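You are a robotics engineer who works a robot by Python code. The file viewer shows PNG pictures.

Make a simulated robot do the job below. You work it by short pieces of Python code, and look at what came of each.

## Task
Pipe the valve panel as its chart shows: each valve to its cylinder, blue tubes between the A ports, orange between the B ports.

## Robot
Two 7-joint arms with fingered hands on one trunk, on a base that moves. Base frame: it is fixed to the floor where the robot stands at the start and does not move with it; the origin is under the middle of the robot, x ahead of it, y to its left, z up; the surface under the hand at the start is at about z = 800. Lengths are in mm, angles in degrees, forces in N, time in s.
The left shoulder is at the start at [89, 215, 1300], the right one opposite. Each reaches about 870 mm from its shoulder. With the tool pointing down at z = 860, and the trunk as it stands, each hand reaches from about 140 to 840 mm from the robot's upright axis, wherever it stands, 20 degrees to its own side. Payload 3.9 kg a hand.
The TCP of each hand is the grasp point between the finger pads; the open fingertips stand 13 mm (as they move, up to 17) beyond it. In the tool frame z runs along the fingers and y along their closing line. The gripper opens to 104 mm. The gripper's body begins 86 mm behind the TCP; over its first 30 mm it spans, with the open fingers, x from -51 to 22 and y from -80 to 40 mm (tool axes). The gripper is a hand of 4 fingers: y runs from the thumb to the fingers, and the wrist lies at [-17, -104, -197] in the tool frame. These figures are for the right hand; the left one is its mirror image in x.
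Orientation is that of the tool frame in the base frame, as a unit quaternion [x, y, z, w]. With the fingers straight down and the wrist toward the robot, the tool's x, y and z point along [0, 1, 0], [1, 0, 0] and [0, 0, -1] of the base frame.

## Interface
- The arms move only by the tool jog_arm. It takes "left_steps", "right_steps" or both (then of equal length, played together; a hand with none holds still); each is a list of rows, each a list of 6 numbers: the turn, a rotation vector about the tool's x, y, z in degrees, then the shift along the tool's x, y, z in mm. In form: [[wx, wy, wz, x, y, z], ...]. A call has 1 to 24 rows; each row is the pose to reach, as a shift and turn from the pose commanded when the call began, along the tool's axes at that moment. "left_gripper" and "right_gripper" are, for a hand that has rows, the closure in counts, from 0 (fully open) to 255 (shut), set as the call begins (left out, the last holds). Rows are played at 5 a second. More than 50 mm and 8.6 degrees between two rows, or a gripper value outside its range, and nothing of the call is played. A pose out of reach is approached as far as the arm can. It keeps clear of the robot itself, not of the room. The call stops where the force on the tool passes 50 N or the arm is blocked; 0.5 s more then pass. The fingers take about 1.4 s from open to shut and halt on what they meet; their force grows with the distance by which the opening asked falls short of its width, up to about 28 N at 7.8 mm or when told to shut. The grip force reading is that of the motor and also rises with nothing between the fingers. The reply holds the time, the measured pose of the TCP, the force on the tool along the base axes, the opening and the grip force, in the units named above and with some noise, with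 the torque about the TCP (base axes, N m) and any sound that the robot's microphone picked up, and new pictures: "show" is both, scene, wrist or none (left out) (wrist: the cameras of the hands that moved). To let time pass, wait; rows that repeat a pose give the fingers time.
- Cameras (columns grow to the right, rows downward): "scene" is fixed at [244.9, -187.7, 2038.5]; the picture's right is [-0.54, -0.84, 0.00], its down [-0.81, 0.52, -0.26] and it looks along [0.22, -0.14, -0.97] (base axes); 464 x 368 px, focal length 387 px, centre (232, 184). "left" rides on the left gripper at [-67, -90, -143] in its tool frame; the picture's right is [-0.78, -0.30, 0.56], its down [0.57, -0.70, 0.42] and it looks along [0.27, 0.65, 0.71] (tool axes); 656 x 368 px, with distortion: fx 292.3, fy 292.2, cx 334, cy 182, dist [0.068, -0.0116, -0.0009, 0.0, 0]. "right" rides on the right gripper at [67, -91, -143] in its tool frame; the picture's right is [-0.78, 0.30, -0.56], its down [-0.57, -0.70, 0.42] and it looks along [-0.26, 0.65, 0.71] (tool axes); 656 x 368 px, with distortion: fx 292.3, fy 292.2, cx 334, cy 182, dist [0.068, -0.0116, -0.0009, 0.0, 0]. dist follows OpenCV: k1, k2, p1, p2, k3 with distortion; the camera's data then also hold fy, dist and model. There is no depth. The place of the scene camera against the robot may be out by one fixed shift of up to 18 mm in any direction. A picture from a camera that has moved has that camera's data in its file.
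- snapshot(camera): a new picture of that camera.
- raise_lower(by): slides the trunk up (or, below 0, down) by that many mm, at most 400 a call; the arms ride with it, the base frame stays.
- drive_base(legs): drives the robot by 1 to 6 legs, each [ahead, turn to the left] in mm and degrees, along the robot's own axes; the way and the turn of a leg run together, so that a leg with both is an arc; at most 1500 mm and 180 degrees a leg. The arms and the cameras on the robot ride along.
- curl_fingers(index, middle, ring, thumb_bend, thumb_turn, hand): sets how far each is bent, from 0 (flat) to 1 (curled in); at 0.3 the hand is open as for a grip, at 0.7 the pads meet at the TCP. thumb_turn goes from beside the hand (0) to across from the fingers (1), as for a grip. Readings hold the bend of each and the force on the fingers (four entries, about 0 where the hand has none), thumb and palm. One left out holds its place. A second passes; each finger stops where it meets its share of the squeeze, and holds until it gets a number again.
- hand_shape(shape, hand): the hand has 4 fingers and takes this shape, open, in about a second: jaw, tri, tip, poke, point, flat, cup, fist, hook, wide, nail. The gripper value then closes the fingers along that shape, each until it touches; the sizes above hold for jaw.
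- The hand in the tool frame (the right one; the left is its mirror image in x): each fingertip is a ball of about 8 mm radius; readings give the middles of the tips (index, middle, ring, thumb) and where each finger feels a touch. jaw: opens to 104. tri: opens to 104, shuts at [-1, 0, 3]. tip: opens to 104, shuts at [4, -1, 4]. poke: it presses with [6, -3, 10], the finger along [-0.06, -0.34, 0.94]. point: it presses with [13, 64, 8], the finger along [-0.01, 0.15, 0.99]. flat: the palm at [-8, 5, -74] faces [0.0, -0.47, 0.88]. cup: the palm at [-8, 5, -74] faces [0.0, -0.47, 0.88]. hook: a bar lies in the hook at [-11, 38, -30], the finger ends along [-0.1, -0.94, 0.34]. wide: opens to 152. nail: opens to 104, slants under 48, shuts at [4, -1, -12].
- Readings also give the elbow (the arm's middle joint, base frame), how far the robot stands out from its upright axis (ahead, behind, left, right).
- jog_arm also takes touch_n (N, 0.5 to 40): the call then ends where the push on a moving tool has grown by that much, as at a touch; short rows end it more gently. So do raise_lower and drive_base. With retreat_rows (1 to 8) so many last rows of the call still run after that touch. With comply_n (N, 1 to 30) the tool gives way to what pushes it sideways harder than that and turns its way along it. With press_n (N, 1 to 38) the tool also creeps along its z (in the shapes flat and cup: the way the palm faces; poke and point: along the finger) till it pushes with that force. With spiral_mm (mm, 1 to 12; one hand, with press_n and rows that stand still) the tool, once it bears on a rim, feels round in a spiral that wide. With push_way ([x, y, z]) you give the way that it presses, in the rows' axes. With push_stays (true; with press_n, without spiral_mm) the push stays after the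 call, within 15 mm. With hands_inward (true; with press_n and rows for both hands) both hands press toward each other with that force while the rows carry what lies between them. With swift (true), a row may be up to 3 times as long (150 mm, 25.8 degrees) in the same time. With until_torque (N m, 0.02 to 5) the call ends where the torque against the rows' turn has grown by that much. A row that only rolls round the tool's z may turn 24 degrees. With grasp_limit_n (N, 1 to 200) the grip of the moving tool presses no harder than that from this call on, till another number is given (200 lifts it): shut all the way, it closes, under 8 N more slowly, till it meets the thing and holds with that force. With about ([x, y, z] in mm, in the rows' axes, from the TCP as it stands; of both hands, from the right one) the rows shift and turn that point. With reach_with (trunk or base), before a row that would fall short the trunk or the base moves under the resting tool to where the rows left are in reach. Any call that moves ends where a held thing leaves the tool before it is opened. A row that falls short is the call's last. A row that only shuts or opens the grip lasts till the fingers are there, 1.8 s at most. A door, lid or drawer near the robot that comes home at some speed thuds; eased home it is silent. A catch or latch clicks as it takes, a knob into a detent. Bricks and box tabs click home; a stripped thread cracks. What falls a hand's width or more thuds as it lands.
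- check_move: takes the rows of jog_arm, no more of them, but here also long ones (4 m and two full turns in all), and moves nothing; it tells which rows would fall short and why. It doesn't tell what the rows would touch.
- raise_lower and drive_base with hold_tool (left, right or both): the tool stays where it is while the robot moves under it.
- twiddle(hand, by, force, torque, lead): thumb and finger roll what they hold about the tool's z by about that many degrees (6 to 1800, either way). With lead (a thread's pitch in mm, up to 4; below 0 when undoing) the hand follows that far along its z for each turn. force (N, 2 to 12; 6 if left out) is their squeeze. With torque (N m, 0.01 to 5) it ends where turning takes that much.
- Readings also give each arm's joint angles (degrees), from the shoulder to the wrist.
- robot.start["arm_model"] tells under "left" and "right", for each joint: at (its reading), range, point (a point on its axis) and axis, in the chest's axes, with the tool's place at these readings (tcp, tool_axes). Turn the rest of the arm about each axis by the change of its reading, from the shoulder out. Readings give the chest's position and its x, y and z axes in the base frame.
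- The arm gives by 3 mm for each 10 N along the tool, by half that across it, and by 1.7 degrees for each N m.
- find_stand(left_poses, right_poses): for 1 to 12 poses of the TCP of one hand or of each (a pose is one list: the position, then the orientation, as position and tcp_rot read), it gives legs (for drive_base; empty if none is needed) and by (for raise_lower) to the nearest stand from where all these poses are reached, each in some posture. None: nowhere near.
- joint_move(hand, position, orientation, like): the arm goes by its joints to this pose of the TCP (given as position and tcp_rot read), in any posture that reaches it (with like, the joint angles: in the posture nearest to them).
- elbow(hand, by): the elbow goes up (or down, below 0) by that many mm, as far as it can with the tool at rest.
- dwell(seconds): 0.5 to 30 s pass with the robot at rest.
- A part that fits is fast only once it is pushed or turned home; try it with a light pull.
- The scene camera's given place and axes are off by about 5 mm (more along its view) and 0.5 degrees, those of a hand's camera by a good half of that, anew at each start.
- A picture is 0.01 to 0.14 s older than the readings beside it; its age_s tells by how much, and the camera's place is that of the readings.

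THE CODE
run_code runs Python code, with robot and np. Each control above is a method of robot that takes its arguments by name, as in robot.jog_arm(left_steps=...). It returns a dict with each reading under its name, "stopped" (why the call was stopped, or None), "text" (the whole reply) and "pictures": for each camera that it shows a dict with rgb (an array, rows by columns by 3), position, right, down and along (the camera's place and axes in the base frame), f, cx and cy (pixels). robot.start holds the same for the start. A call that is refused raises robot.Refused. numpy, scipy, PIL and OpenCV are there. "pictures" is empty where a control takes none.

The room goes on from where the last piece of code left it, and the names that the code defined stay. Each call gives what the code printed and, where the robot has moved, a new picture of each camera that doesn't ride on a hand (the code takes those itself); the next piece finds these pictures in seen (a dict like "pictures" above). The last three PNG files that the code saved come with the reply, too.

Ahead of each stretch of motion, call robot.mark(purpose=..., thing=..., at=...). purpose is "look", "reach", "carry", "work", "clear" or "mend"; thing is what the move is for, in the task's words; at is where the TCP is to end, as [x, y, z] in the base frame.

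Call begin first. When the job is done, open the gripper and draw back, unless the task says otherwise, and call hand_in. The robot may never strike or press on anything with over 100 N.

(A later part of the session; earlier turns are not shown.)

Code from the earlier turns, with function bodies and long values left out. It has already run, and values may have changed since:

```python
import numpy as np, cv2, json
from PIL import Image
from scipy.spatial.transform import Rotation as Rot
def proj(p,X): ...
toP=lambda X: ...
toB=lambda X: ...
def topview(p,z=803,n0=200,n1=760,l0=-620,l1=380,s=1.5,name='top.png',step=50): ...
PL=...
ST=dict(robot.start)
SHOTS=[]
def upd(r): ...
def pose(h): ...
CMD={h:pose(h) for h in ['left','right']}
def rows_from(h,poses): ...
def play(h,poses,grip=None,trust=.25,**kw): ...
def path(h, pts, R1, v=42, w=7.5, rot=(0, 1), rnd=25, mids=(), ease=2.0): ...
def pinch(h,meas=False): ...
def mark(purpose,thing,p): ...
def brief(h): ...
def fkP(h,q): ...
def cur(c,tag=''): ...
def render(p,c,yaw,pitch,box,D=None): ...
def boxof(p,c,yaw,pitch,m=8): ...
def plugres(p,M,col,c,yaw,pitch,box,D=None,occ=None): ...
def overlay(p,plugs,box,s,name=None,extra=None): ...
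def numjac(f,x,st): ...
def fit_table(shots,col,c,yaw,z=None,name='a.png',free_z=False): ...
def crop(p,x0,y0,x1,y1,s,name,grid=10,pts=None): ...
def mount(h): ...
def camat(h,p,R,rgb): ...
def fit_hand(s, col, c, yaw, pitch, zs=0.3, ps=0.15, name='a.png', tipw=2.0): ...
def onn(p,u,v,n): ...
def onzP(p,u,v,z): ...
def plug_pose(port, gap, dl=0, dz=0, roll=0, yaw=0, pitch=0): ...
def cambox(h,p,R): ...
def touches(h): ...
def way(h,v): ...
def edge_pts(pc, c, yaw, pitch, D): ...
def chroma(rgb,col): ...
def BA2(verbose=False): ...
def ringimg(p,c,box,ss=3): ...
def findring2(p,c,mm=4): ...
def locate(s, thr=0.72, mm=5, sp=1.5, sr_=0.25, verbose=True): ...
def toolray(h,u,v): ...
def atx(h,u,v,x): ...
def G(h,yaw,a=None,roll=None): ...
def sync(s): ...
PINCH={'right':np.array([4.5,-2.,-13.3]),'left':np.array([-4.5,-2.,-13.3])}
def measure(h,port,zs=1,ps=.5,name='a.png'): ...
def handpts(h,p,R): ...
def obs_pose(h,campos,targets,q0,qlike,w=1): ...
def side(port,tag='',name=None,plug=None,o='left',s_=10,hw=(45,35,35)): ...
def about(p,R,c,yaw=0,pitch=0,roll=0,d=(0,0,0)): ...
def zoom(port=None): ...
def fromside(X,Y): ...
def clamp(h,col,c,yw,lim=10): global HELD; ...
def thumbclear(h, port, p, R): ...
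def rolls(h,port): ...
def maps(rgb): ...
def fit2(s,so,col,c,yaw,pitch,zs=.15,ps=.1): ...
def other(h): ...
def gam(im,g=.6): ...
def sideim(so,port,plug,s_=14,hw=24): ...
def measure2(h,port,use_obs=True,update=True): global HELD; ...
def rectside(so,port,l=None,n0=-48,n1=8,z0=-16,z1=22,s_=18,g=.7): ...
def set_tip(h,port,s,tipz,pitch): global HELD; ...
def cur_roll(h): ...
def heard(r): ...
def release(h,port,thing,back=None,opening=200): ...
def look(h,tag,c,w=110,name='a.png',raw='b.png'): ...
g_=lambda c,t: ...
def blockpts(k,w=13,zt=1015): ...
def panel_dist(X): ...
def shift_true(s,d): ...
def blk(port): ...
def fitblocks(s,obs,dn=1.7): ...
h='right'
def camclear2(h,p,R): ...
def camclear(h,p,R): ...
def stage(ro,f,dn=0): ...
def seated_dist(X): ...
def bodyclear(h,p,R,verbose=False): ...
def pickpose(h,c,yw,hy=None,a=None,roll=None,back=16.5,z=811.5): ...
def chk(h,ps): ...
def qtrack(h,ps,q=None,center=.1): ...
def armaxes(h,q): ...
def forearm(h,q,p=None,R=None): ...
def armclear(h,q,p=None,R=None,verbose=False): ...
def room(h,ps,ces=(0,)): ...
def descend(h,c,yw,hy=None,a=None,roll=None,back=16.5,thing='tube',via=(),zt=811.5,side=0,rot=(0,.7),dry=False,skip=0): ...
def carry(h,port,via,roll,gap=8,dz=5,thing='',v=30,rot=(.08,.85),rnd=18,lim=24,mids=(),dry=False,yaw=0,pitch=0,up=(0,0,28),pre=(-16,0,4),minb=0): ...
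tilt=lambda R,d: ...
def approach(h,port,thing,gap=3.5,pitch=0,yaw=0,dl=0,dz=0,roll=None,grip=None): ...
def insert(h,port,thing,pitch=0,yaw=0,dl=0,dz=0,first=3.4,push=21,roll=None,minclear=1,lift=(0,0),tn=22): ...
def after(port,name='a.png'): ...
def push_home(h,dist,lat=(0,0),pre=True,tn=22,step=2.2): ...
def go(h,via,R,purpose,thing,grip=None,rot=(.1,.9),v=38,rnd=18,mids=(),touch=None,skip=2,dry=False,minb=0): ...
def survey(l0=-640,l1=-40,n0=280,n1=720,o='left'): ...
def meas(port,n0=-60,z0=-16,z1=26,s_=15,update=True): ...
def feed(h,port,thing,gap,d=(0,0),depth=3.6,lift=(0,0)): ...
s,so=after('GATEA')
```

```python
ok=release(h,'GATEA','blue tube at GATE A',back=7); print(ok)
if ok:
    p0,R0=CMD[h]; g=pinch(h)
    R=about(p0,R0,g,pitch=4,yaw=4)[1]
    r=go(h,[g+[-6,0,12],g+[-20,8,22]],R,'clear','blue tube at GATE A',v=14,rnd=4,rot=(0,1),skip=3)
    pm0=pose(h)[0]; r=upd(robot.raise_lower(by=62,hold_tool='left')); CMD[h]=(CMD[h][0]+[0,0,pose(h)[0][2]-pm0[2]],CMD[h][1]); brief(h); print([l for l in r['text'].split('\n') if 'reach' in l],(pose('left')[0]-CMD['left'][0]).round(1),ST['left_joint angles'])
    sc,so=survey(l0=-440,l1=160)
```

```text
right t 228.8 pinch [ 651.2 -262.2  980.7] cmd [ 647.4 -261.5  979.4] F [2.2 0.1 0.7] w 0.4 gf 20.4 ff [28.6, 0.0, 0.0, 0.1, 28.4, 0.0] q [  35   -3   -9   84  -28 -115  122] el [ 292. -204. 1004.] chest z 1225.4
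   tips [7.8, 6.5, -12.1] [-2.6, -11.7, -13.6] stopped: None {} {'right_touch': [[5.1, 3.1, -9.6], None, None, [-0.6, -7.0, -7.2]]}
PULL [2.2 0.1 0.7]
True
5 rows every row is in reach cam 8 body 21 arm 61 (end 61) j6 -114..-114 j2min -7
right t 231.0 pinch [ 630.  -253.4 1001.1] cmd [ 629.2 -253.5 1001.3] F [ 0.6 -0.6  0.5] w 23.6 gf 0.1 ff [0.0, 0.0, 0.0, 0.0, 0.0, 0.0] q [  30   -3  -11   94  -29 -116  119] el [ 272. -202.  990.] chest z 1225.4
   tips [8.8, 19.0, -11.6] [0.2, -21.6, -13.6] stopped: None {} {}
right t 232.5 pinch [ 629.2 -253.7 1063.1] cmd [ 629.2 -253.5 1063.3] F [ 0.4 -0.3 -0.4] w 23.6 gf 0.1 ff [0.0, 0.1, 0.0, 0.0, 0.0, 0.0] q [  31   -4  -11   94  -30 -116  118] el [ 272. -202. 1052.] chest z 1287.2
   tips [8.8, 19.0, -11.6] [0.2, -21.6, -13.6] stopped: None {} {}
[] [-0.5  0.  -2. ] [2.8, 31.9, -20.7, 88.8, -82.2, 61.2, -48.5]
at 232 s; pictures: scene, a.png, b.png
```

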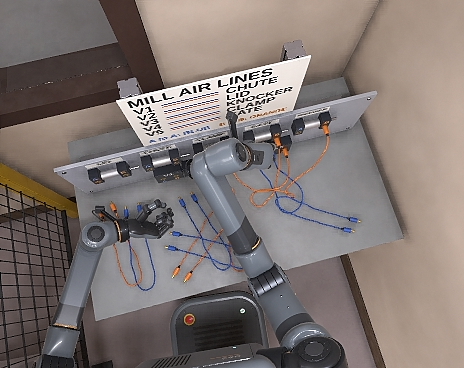

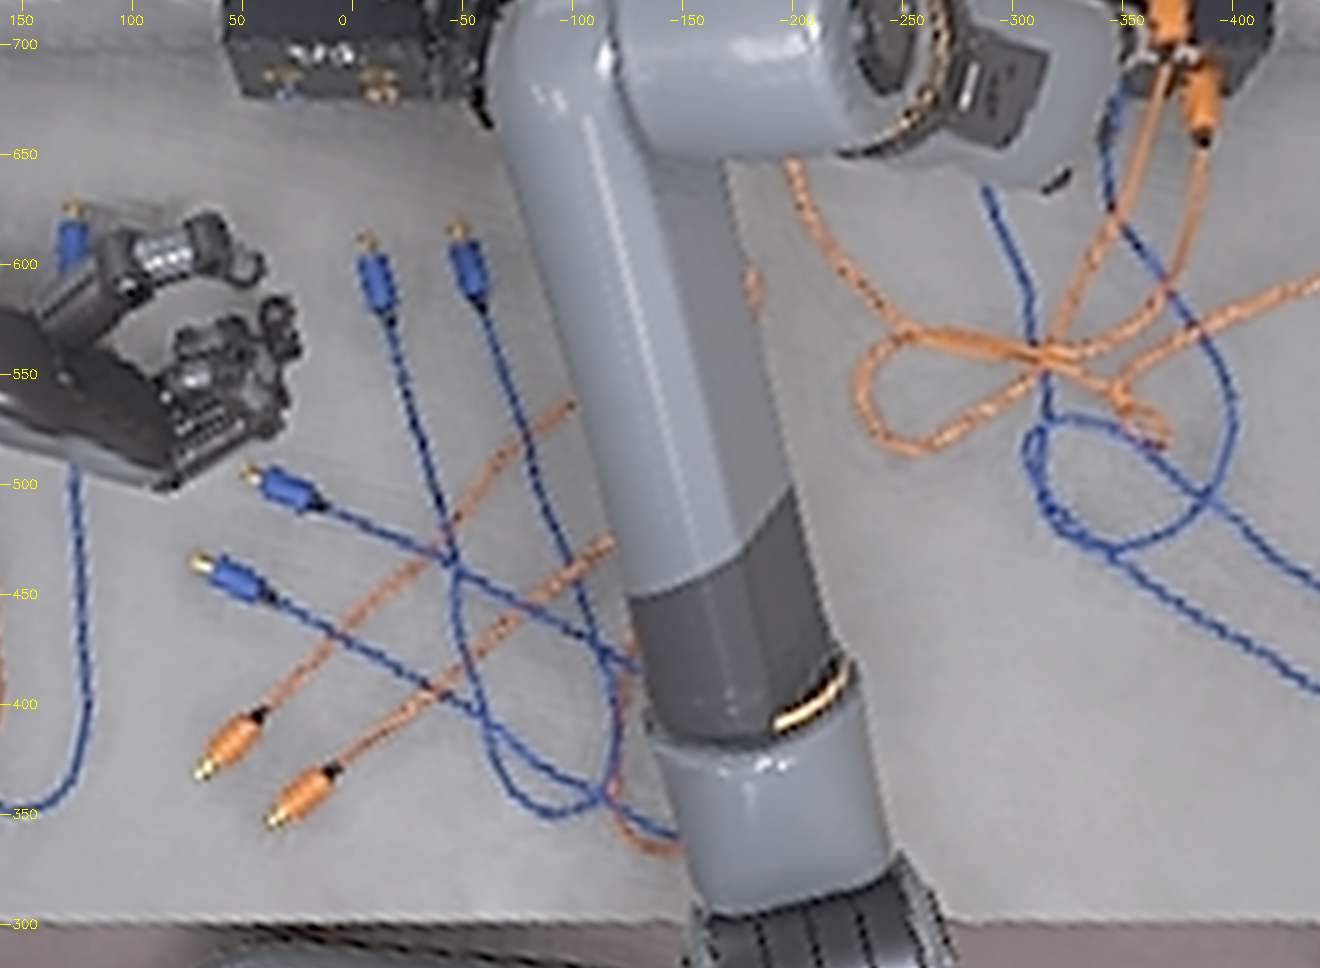

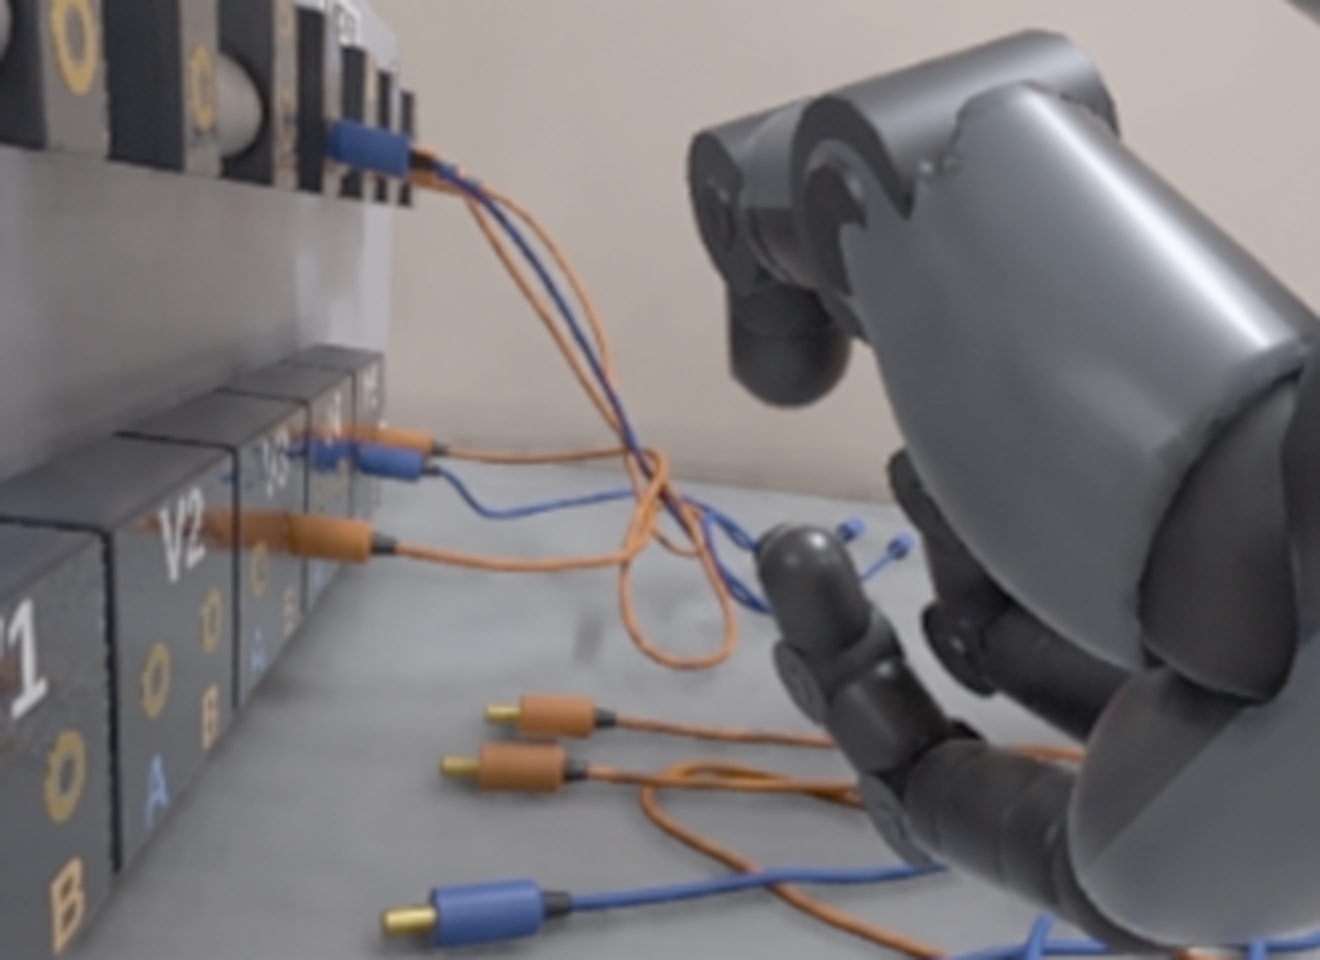

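```python
def play2(pl,pr,gl=None,gr=None,check=True):
    n=max(len(pl),len(pr)); pl=pl+[pl[-1]]*(n-len(pl)); pr=pr+[pr[-1]]*(n-len(pr)); assert n<=24
    a=dict(left_steps=rows_from('left',pl),right_steps=rows_from('right',pr))
    if check:
        t=robot.check_move(**a)['text'].split('\n')[0]; print(t[:250])
        if 'every row' not in t: return None
    if gr is not None: a['right_gripper']=gr
    if gl is not None: a['left_gripper']=gl
    r=upd(robot.jog_arm(**a))
    for hh,ps in(('left',pl),('right',pr)):
        pm,Rm=pose(hh); e=np.linalg.norm(pm-ps[-1][0]); CMD[hh]=(pm,Rm) if r['stopped'] or e>8 else (ps[-1][0]+.25*(pm-ps[-1][0]),ps[-1][1]); print(hh,'off',round(e,1),end=' ')
    print(r['stopped']); return r
CMD['left']=(CMD['left'][0]+[-.5,0,-1],CMD['left'][1])
pl=path('left',[pinch('left')+[0,125,25]],CMD['left'][1],v=30,rnd=0)
g=pinch(h); R=G(h,-9,27,12.5)
pr=path(h,[g+[-22,25,-20],[590,-185,960],[578,-176,852]],R,v=36,rnd=14,rot=(0,.8))
print(len(pl),len(pr),[round(bodyclear(h,*x)) for x in pr],room(h,pr).min(),min(camclear(h,*x) for x in pr))
if min(bodyclear(h,*x) for x in pr)>3:
    mark('reach','orange tube for V4 B',pr[-1][0]); r=play2(pl,pr,gr=200)
    if r: brief(h); s=look(h,'O2b hover',[590,-170],w=70)
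```

```text
7 9 [53, 53, 48, 46, 53, 53, 53, 50, 51] 61.0 47.44896414623349
every row is in reach
left off 0.6 right off 2.0 None
right t 234.5 pinch [ 578.9 -177.5  851.3] cmd [ 578.3 -176.4  851.8] F [-0.2  0.8  0.6] w 23.7 gf 0.0 ff [0.0, 0.0, 0.0, 0.1, 0.0, 0.0] q [  9   2 -34  86 -28 -92 140] el [ 168. -220. 1004.] chest z 1288.8
   tips [8.8, 19.0, -11.6] [0.2, -21.6, -13.6] stopped: None {} {}
locate [ 0.3  -0.8   0.27 -0.12 -0.01  0.17] {'V3A': (0.95, [-0.1, -0.0]), 'V4A': (0.96, [0.1, -0.1]), 'V4B': (0.95, [0.0, 0.1])}
at 235 s; pictures: scene, b.png, a.png
```

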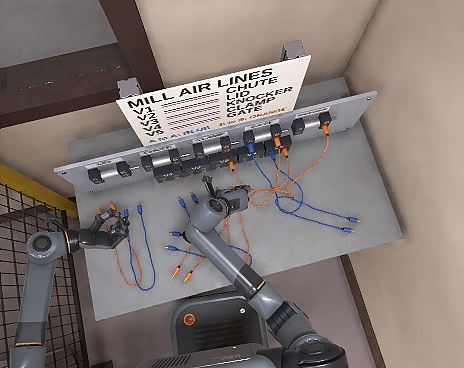

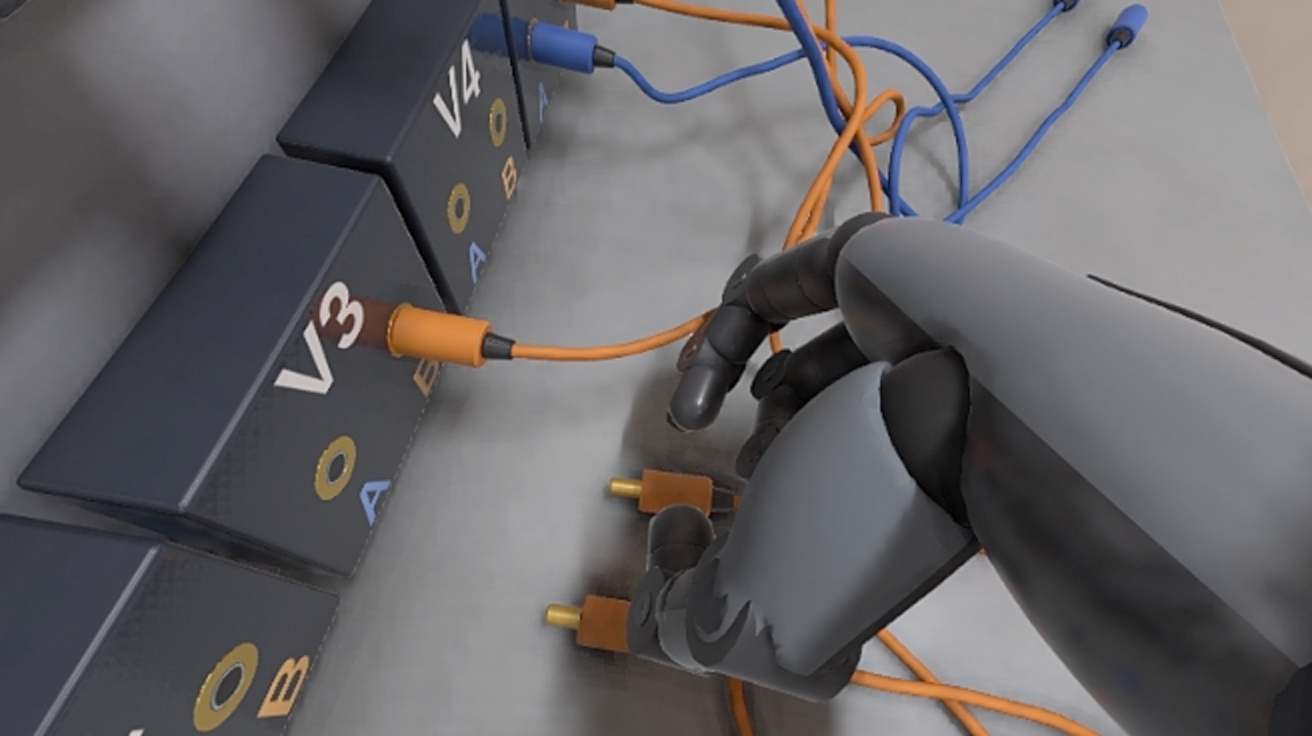

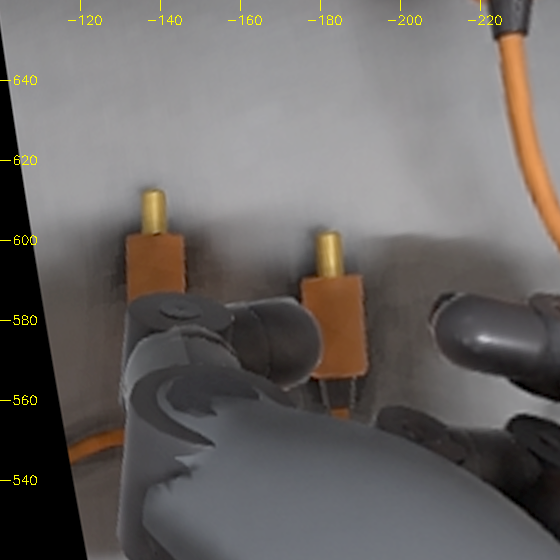

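```python
sync(s); cb,yb=fit_table([s],'O',[590.5,-182.5],4,name='b.png'); print(cb,yb)
ok=descend(h,cb,4,hy=-6,a=26,roll=14,back=16.3,thing='orange tube for V4 B',zt=812,side=-.8)
if ok:
    s=cur(h,'down'); Image.fromarray(gam(crop(s['p'],270,170,420,330,5,None))).save('c.png')
    ff=ST['right_finger forces']
    if pinch(h)[2]<814.5:
        s=clamp(h,'O',None,None,lim=22); rolls(h,'V4B')
```

```text
[ 590.9  -182.49  807.7 ] 7.092321769286981
every row is in reach arm [61 61 61 61 61 61 61 61] body [51, 53, 53, 53, 53, 53, 53, 53]
STOP/short: stopped in row 4 (right hand): the force on the tool changed by as much as was asked; the commanded pose now lies on the row's line, as far along as the tool got [-0.7 -1.1  3.7]
right t 237.4 pinch [ 574.  -185.4  813.2] cmd [ 574.  -185.4  813.2] F [-0.2 -0.3  1.9] w 23.0 gf 0.0 ff [1.8, 0.0, 0.0, 0.0, 0.1, 0.1] q [ 10  10 -40  84 -19 -87 145] el [ 168. -260. 1010.] chest z 1288.7
   tips [9.2, 17.8, -12.1] [0.1, -20.3, -12.9] stopped: stopped in row 4 (right hand): the force on the tool changed by as much as was asked; the commanded pose now lies on the row's line, as far along as the tool got {'stopped in row 4 (right hand)': "the force on the tool changed by as much as was asked; the commanded pose now lies on the row's line, as far along as the tool got"} {'right_touch': [[3.9, 21.7, -4.7], None, None, None]}
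right t 240.1 pinch [ 575.1 -184.1  811.3] cmd [ 575.1 -184.1  811.3] F [-0.2 -0.1  5.1] w 5.8 gf 21.2 ff [19.0, 0.1, 0.0, 0.0, 20.0, 0.0] q [ 10  10 -40  84 -19 -86 145] el [ 171. -258. 1013.] chest z 1290.0
   tips [7.6, 8.3, -12.3] [-0.8, -14.4, -13.5] stopped: None {} {'right_touch': [[5.5, 3.4, -6.3], None, None, [3.1, -8.6, -7.4]]}
locate [-0.48  1.1  -0.72  0.04  0.02 -0.05] {'V3A': (0.97, [0.1, 0.0]), 'V4A': (0.97, [-0.1, -0.1])}
held: pinch z 810.6 c [16.57 -7.03 -2.63] d [ 0.84 -0.23  0.48] pinch in plug axes [-16.51  -1.98   2.87]
-20 cam -9 knuckles 12.5 | -15 cam -6 knuckles 10.4 | -10 cam -1 knuckles 7.9 | -5 cam 9 knuckles 4.4 | 0 cam 10 knuckles 0.5 | 5 cam 7 knuckles -3.7 | 10 cam 11 knuckles -7.8 | 15 cam 13 knuckles -10.0 | 20 cam 20 knuckles -10.0 | 25 cam 14 knuckles -7.0 | 30 cam 10 knuckles -2.8 | 35 cam 5 knuckles 1.4 |
at 241 s; pictures: scene, b.png, c.png, a.png
```

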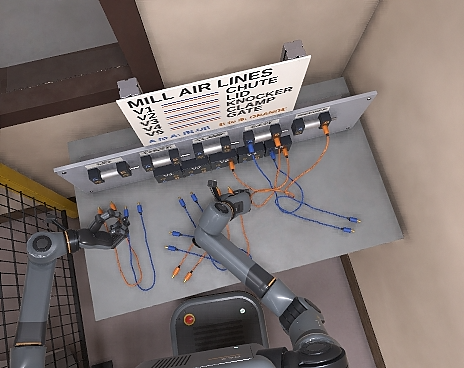

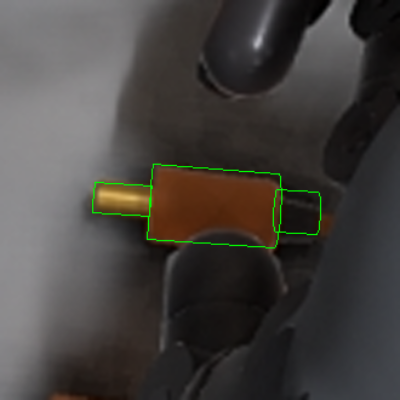

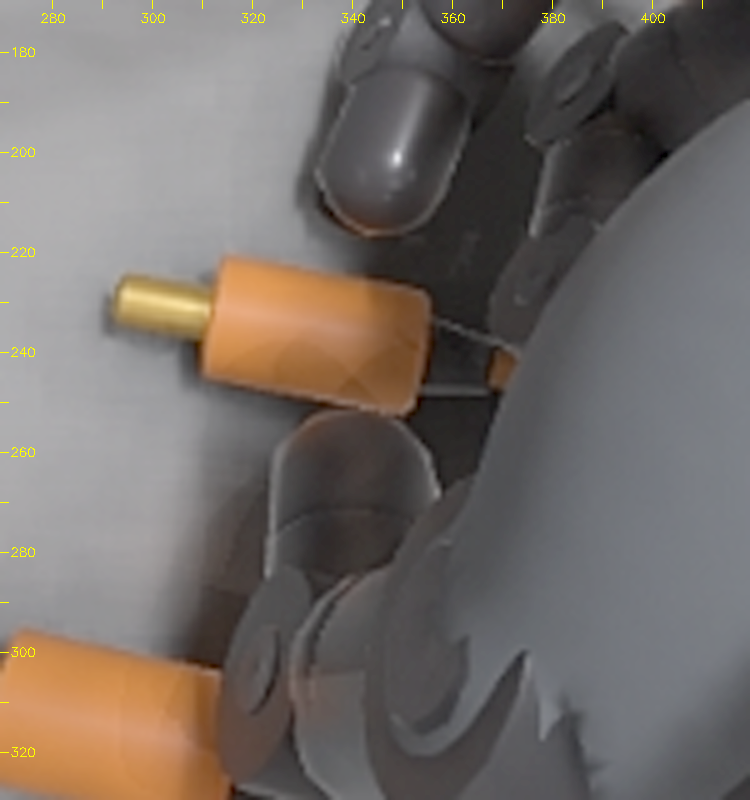

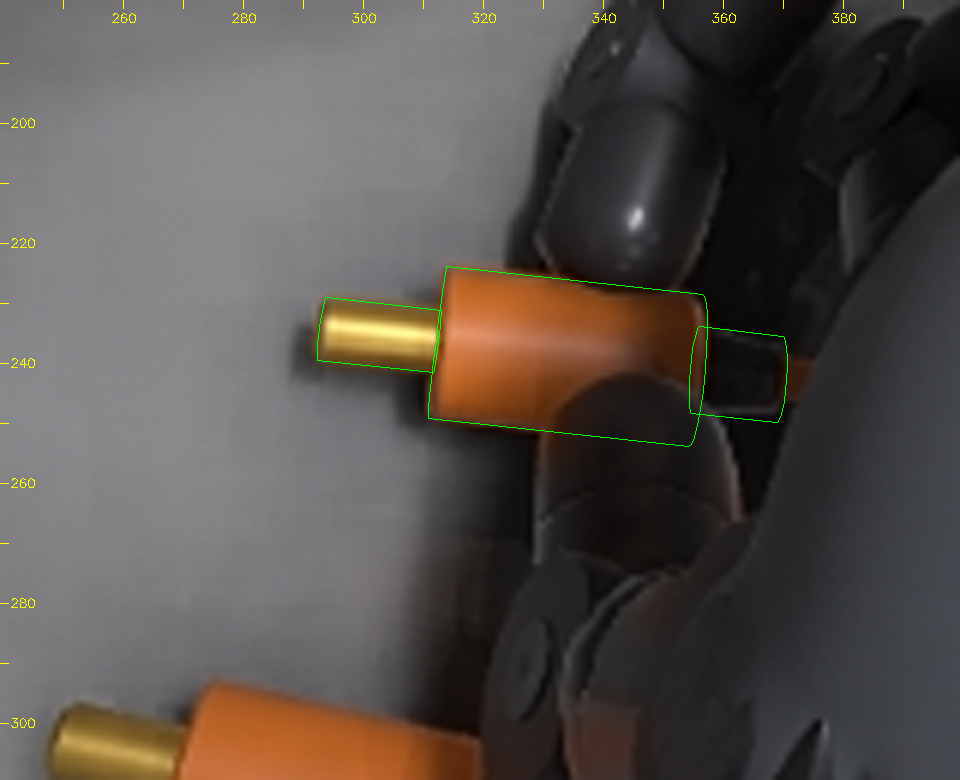

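```python
print(PL)
L=[(i,x['tag']) for i,x in enumerate(SHOTS) if x['cam']=='scene']; print(L)
ims=[gam(topview(robot.start['pictures']['scene'],z=805,l0=-600,l1=100,n0=280,n1=720,s=1.3,name=None,step=50),.8)]
for i,t in L[:3]: ims.append(gam(topview(SHOTS[i]['p'],z=805,l0=-600,l1=100,n0=280,n1=720,s=1.3,name=None,step=50),.8))
while len(ims)<4: ims.append(ims[0]*0)
Image.fromarray(np.vstack([np.hstack(ims[:2]),np.hstack(ims[2:4])])).save('a.png')
```

```text
{'O1a': (624, 251, 8), 'O1b': (633, 209, 14), 'B1a': (604, 171, -3), 'B1b': (607, 126, 0), 'B2a': (591, -14, 16), 'B2b': (597, -55, 16), 'O2a': (592, -137, 0), 'O2b': (582, -181, 3), 'B4a': (577, -303, 0), 'B4b': (577, -350, 0), 'B3a': (498, 29, 65), 'B3b': (458, 52, 65), 'O3a': (385, 57, 138), 'O3b': (360, 21, 130), 'O4a': (513, -266, 75), 'O4b': (478, -242, 73), 'O5a': (552, -478, -62), 'O5b': (512, -490, -62), 'B5a': (390, -543, -90), 'B5b': (348, -546, -88)}
[(0, 'start'), (3, 'turned'), (43, ''), (73, 'jam'), (78, 'after gateB'), (82, 'wrist'), (96, 'after V3B'), (106, 'survey'), (132, 's'), (141, 'survey')]
at 241 s; pictures: a.png
```

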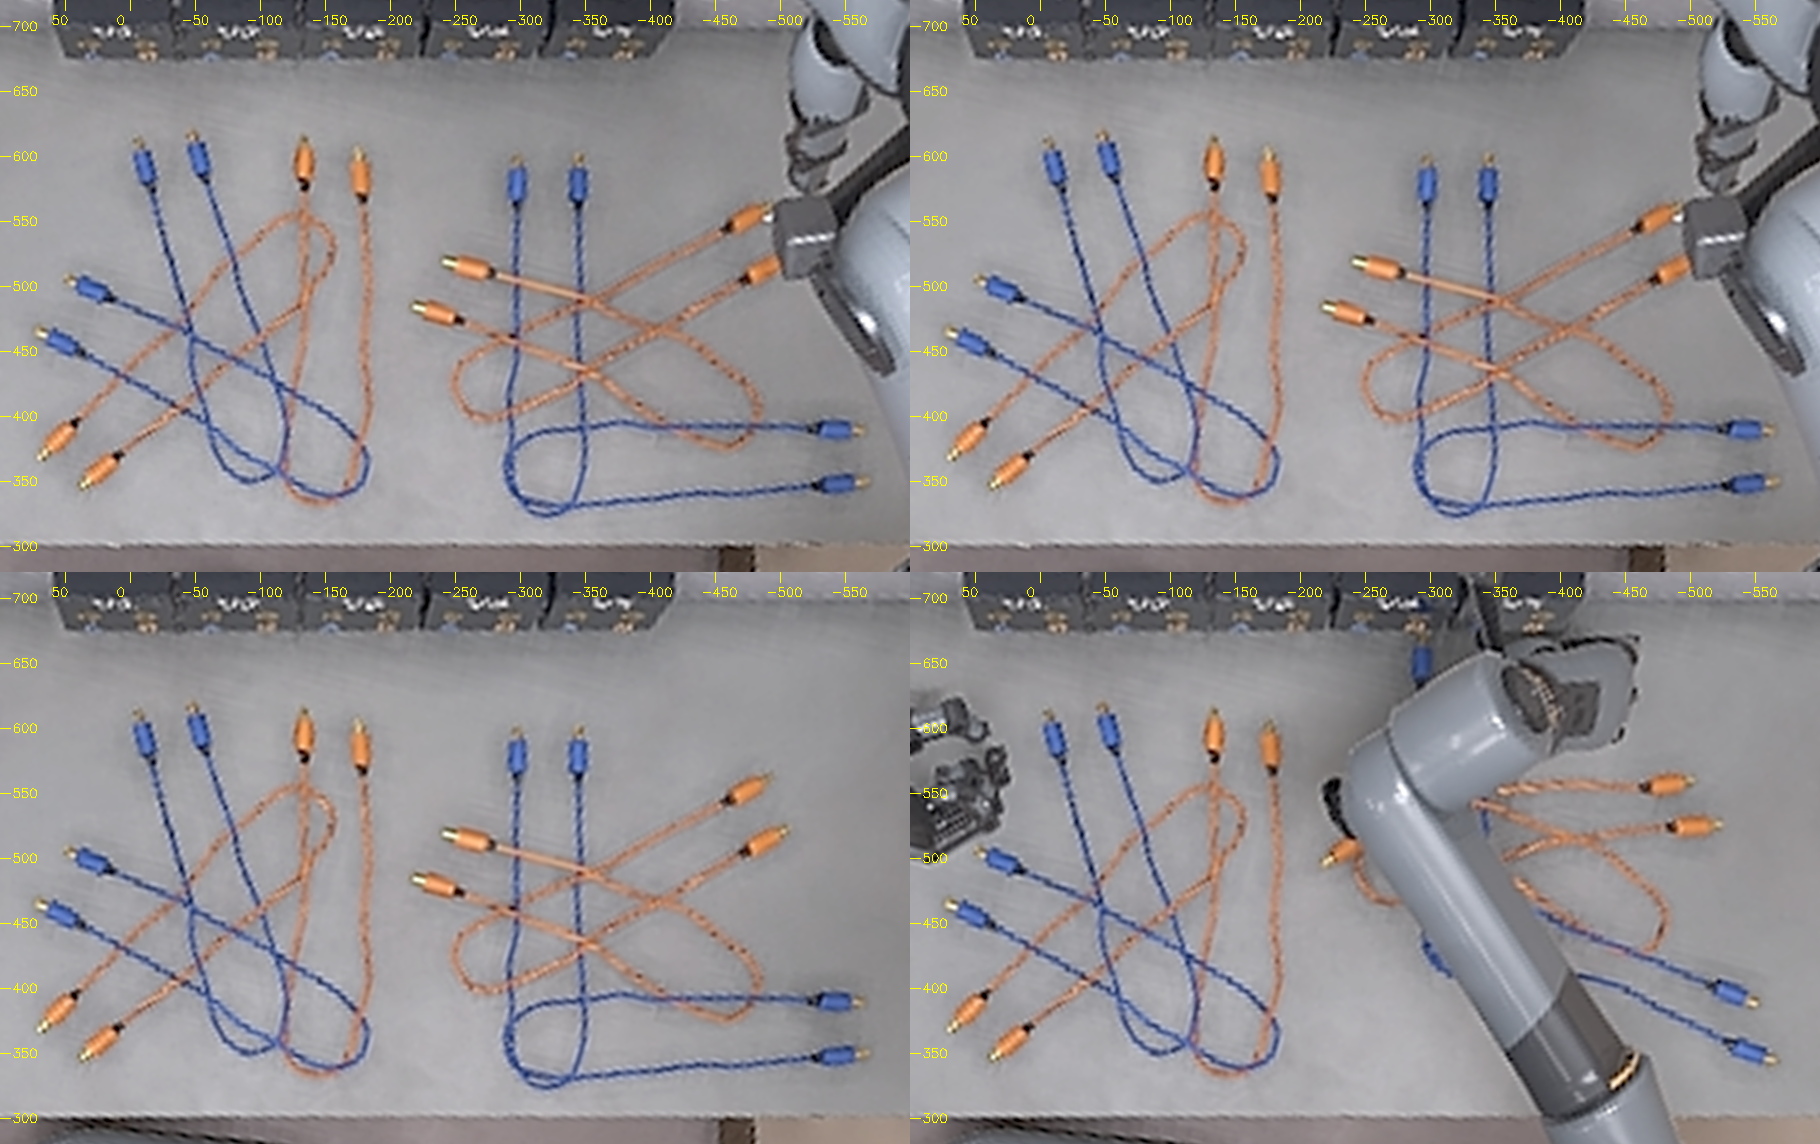

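```python
def lift_go(h,via,R,thing,rot=(.1,.9),v=32,rnd=18,mids=(),lim=24,up=(0,0,26)):
    g=pinch(h); ps=[(CMD[h][0]+[0,0,z],CMD[h][1]) for z in(3,9)]
    keep=CMD[h]; CMD[h]=ps[-1]; ps+=path(h,[g+np.array(up,float)]+list(via),R,v=v,rnd=rnd,rot=rot,mids=mids); CMD[h]=keep
    ck=chk(h,ps); cl=min(camclear(h,*x) for x in ps); ac=room(h,ps); bc=[bodyclear(h,*x) for x in ps]
    print(len(ps),'rows',ck[:200],'cam %.0f arm %.0f body %.0f'%(cl,min(ac),min(bc)))
    if 'every row' not in ck or cl<3 or min(ac)<0 or min(bc)<0: print('NOT MOVED'); return None
    mark('carry',thing,ps[-1][0]); r=play(h,ps,grip=255,grasp_limit_n=lim,trust=0); brief(h); return r
R=Rot.from_euler('z',-12,degrees=True).as_matrix()@CMD[h][1]
r=lift_go(h,[[520,-200,872],[450,-300,885],[440,-450,885]],R,'orange tube to V4 B',up=(-6,0,26))
sc=survey(l0=-560,l1=120,o=None)
```

```text
15 rows every row is in reach cam 77 arm 61 body 53
right t 244.0 pinch [ 441.7 -451.   885.7] cmd [ 440. -450.  885.] F [ 0.  -0.4  0.2] w 5.2 gf 10.4 ff [10.1, 0.0, 0.0, 0.0, 9.5, 0.0] q [-18  31 -10 117  -6 -85 131] el [  19. -361. 1044.] chest z 1290.2
   tips [7.3, 8.5, -10.8] [0.0, -13.9, -12.7] stopped: None {} {'right_touch': [[3.8, 2.6, -6.9], None, None, [2.4, -9.3, -8.3]]}
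at 244 s; pictures: scene, a.png
```

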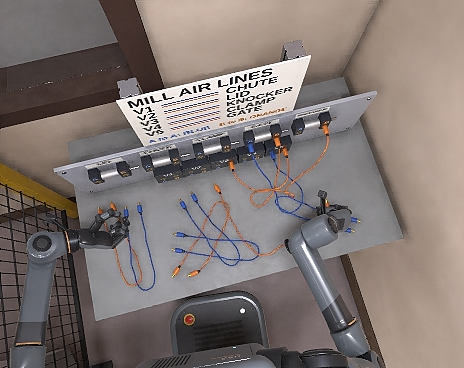

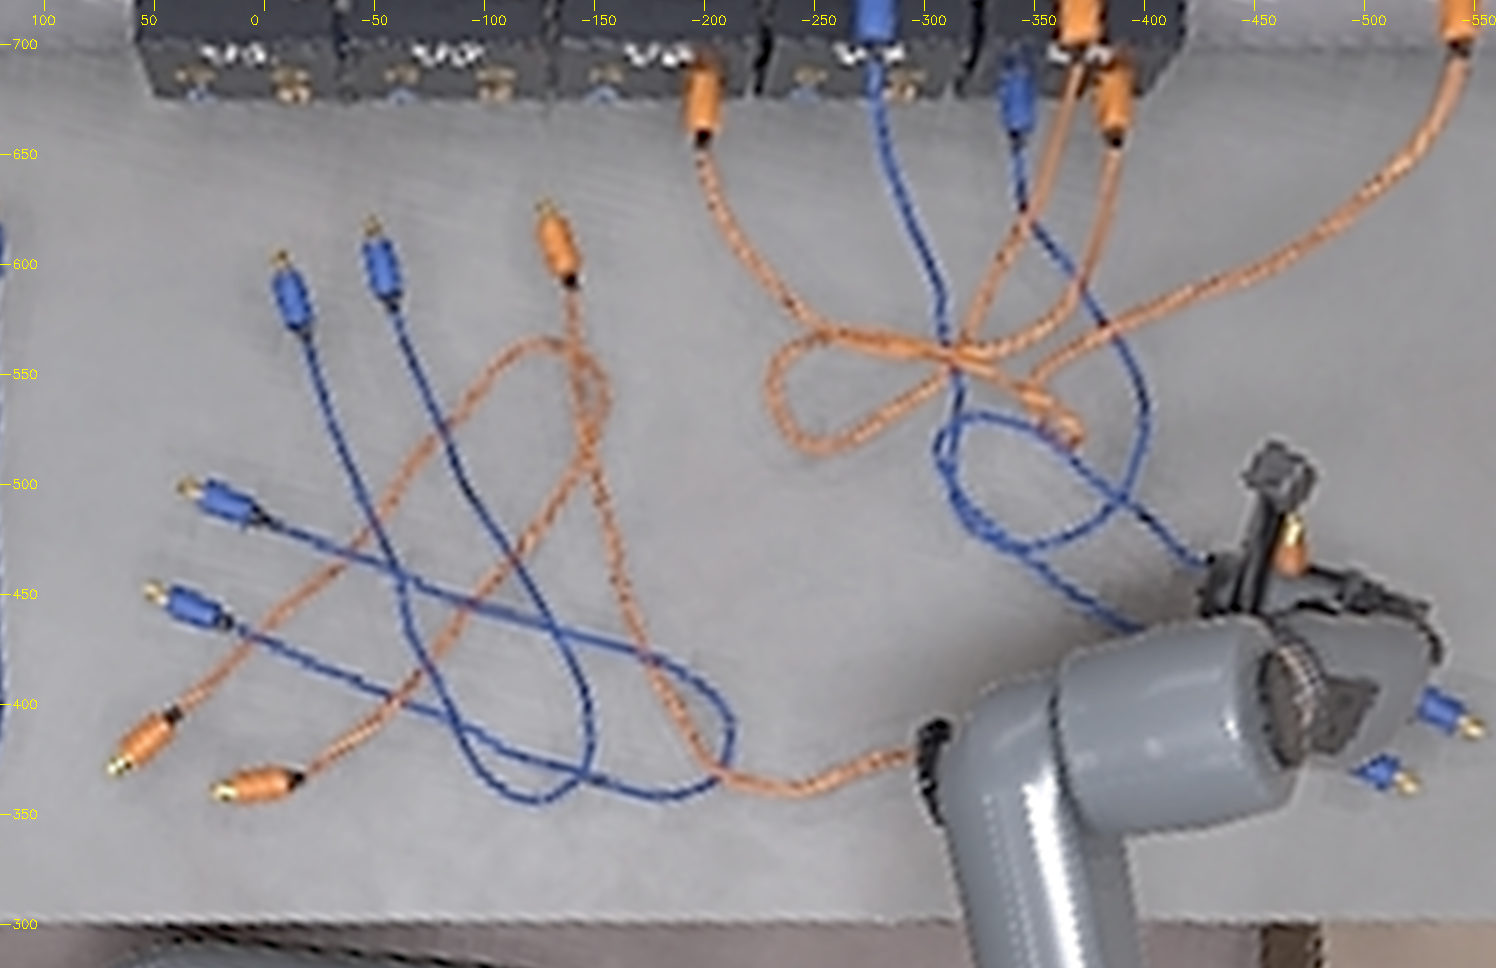

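```python
_,RR=plug_pose('V4B',12,dz=5,roll=-5)
r=go(h,[[455,-535,885],[470,-470,890],[490,-330,893],[530,-215,893],[590,-200,890]],RR,'carry','orange tube to V4 B',rot=(.2,.9),v=38,rnd=12)
sc=survey(l0=-560,l1=120,o=None)
```

```text
15 rows every row is in reach cam 63 body 51 arm 61 (end 61) j6 -103..-79 j2min 8
right t 247.4 pinch [ 590.  -202.   888.6] cmd [ 590.  -200.5  889.7] F [-0.4  0.7 -0.5] w 5.2 gf 10.5 ff [12.2, 0.1, 0.0, 0.1, 11.8, 0.0] q [  16    8  -37   88  -21 -101  145] el [ 200. -254. 1018.] chest z 1289.5
   tips [8.6, 8.0, -11.4] [0.0, -13.9, -12.7] stopped: None {} {'right_touch': [[3.3, 3.1, -6.2], None, None, [1.9, -8.4, -7.6]]}
at 247 s; pictures: scene, a.png
```

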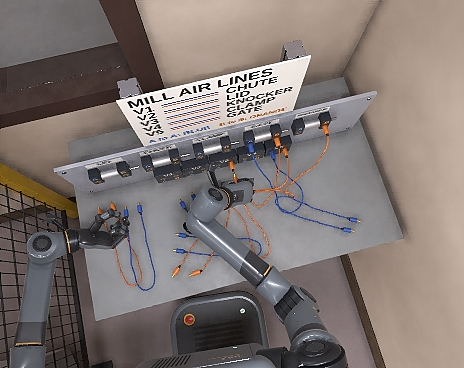

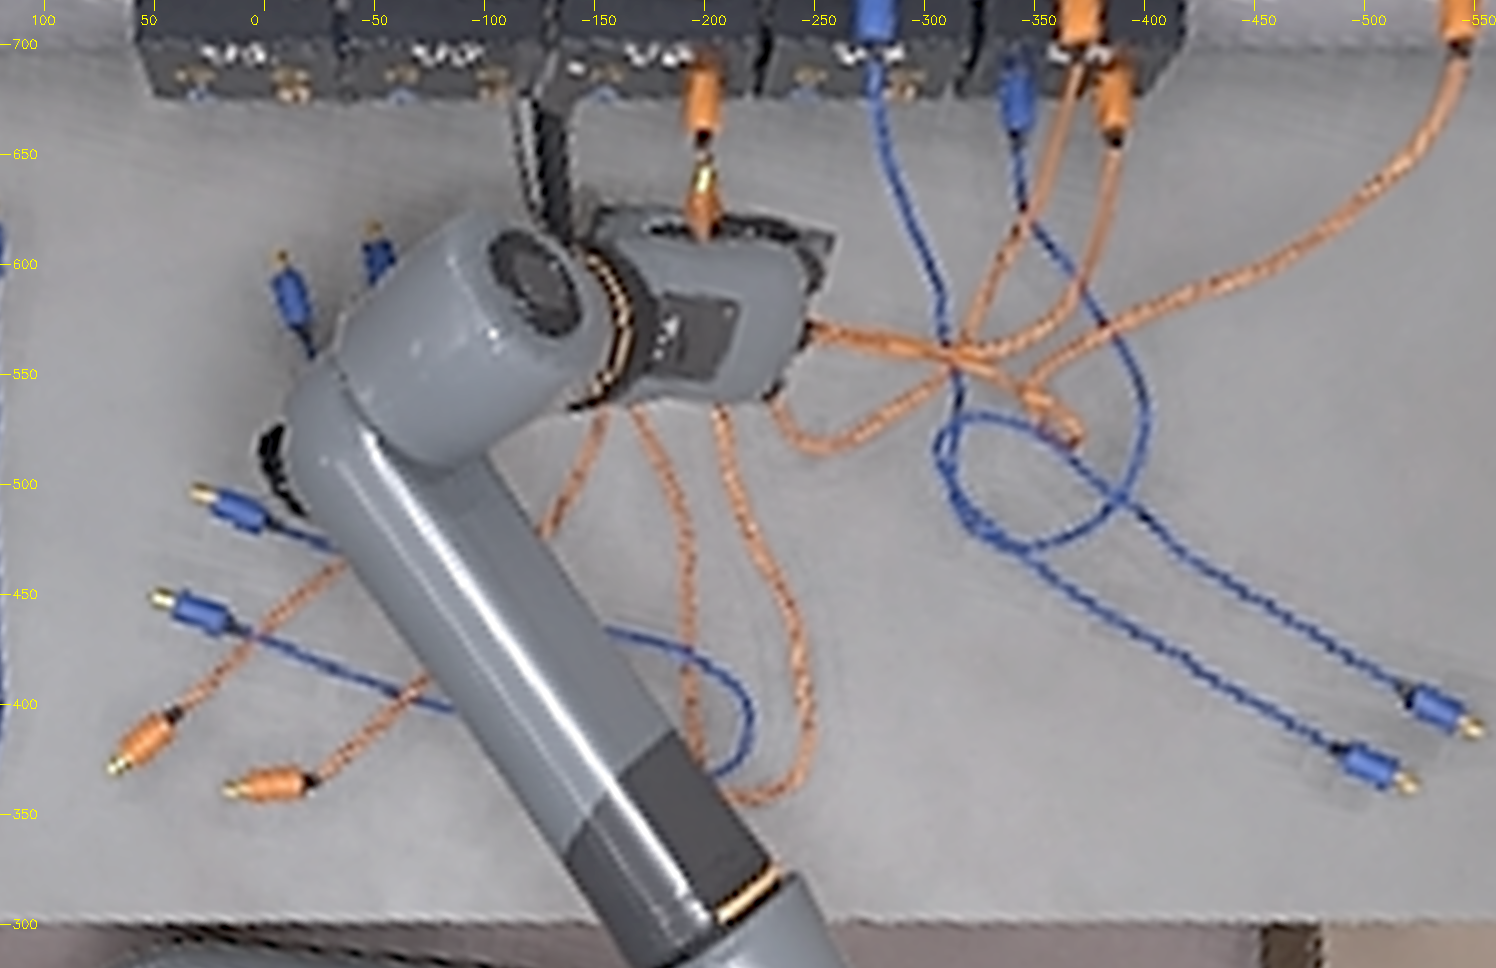

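```python
so=cur('left','obs'); x=locate(so,thr=.75); im0=cv2.resize(gam(so['p']['rgb'])[::-1,::-1][40:240,200:460],None,fx=3.5,fy=3.5,interpolation=cv2.INTER_CUBIC)
pp,RR=plug_pose('V4B',13,dz=5,roll=-5); e=pp+RR@PINCH[h]; print(e)
r=go(h,[[618,-228,886],[624,-272,880],e],RR,'carry','orange tube to V4 B',rot=(0,.5),v=22,rnd=8)
if r:
    s,so=meas('V4B'); Image.fromarray(np.hstack([im0,cv2.resize(gam(so['p']['rgb'])[::-1,::-1][40:240,200:460],None,fx=3.5,fy=3.5,interpolation=cv2.INTER_CUBIC)])).save('c.png')
```

```text
locate [ 0.24 -0.47  2.77  0.21  0.06 -0.26] {'LIDA': (0.97, [-0.1, -0.3]), 'LIDB': (0.95, [0.1, 0.2]), 'CHUTEA': (0.91, [0.0, 0.3]), 'CHUTEB': (0.88, [0.0, 0.2]), 'CLAMPA': (0.85, [-0.1, -0.0]), 'V1A': (0.91, [0.1, -0.0]), 'V1B': (0.9, [0.0, -0.2]), 'V2A': (0.8, [0.3, -0.1]), 'V2B': (0.82, [-0.1, -0.0])}
[ 626.03 -292.65  865.8 ]
7 rows every row is in reach cam 23 body 16 arm 61 (end 61) j6 -101..-91 j2min 9
right t 249.2 pinch [ 626.6 -293.4  865.1] cmd [ 626.2 -292.8  865.6] F [ 0.4  0.4 -0.2] w 5.2 gf 10.3 ff [10.7, 0.1, 0.0, 0.0, 10.3, 0.0] q [ 18  15 -31  81 -15 -91 141] el [ 212. -292. 1030.] chest z 1289.8
   tips [8.6, 8.0, -11.4] [0.0, -13.9, -12.7] stopped: None {} {'right_touch': [[3.6, 3.2, -6.4], None, None, [2.3, -9.0, -9.2]]}
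locate [-0.06 -0.11  0.    0.   -0.   -0.  ] {'V4A': (0.76, [-0.0, 0.0])}
obs [ 0.42 -0.36  2.55  0.19  0.   -0.26] 8
slip [-0.34 -0.53  2.19] -5.3 0.2 | yaw -5.4 pitch 0.1 tip-port [-13.3   -1.87   7.02]
at 249 s; pictures: scene, a.png, b.png, c.png
```

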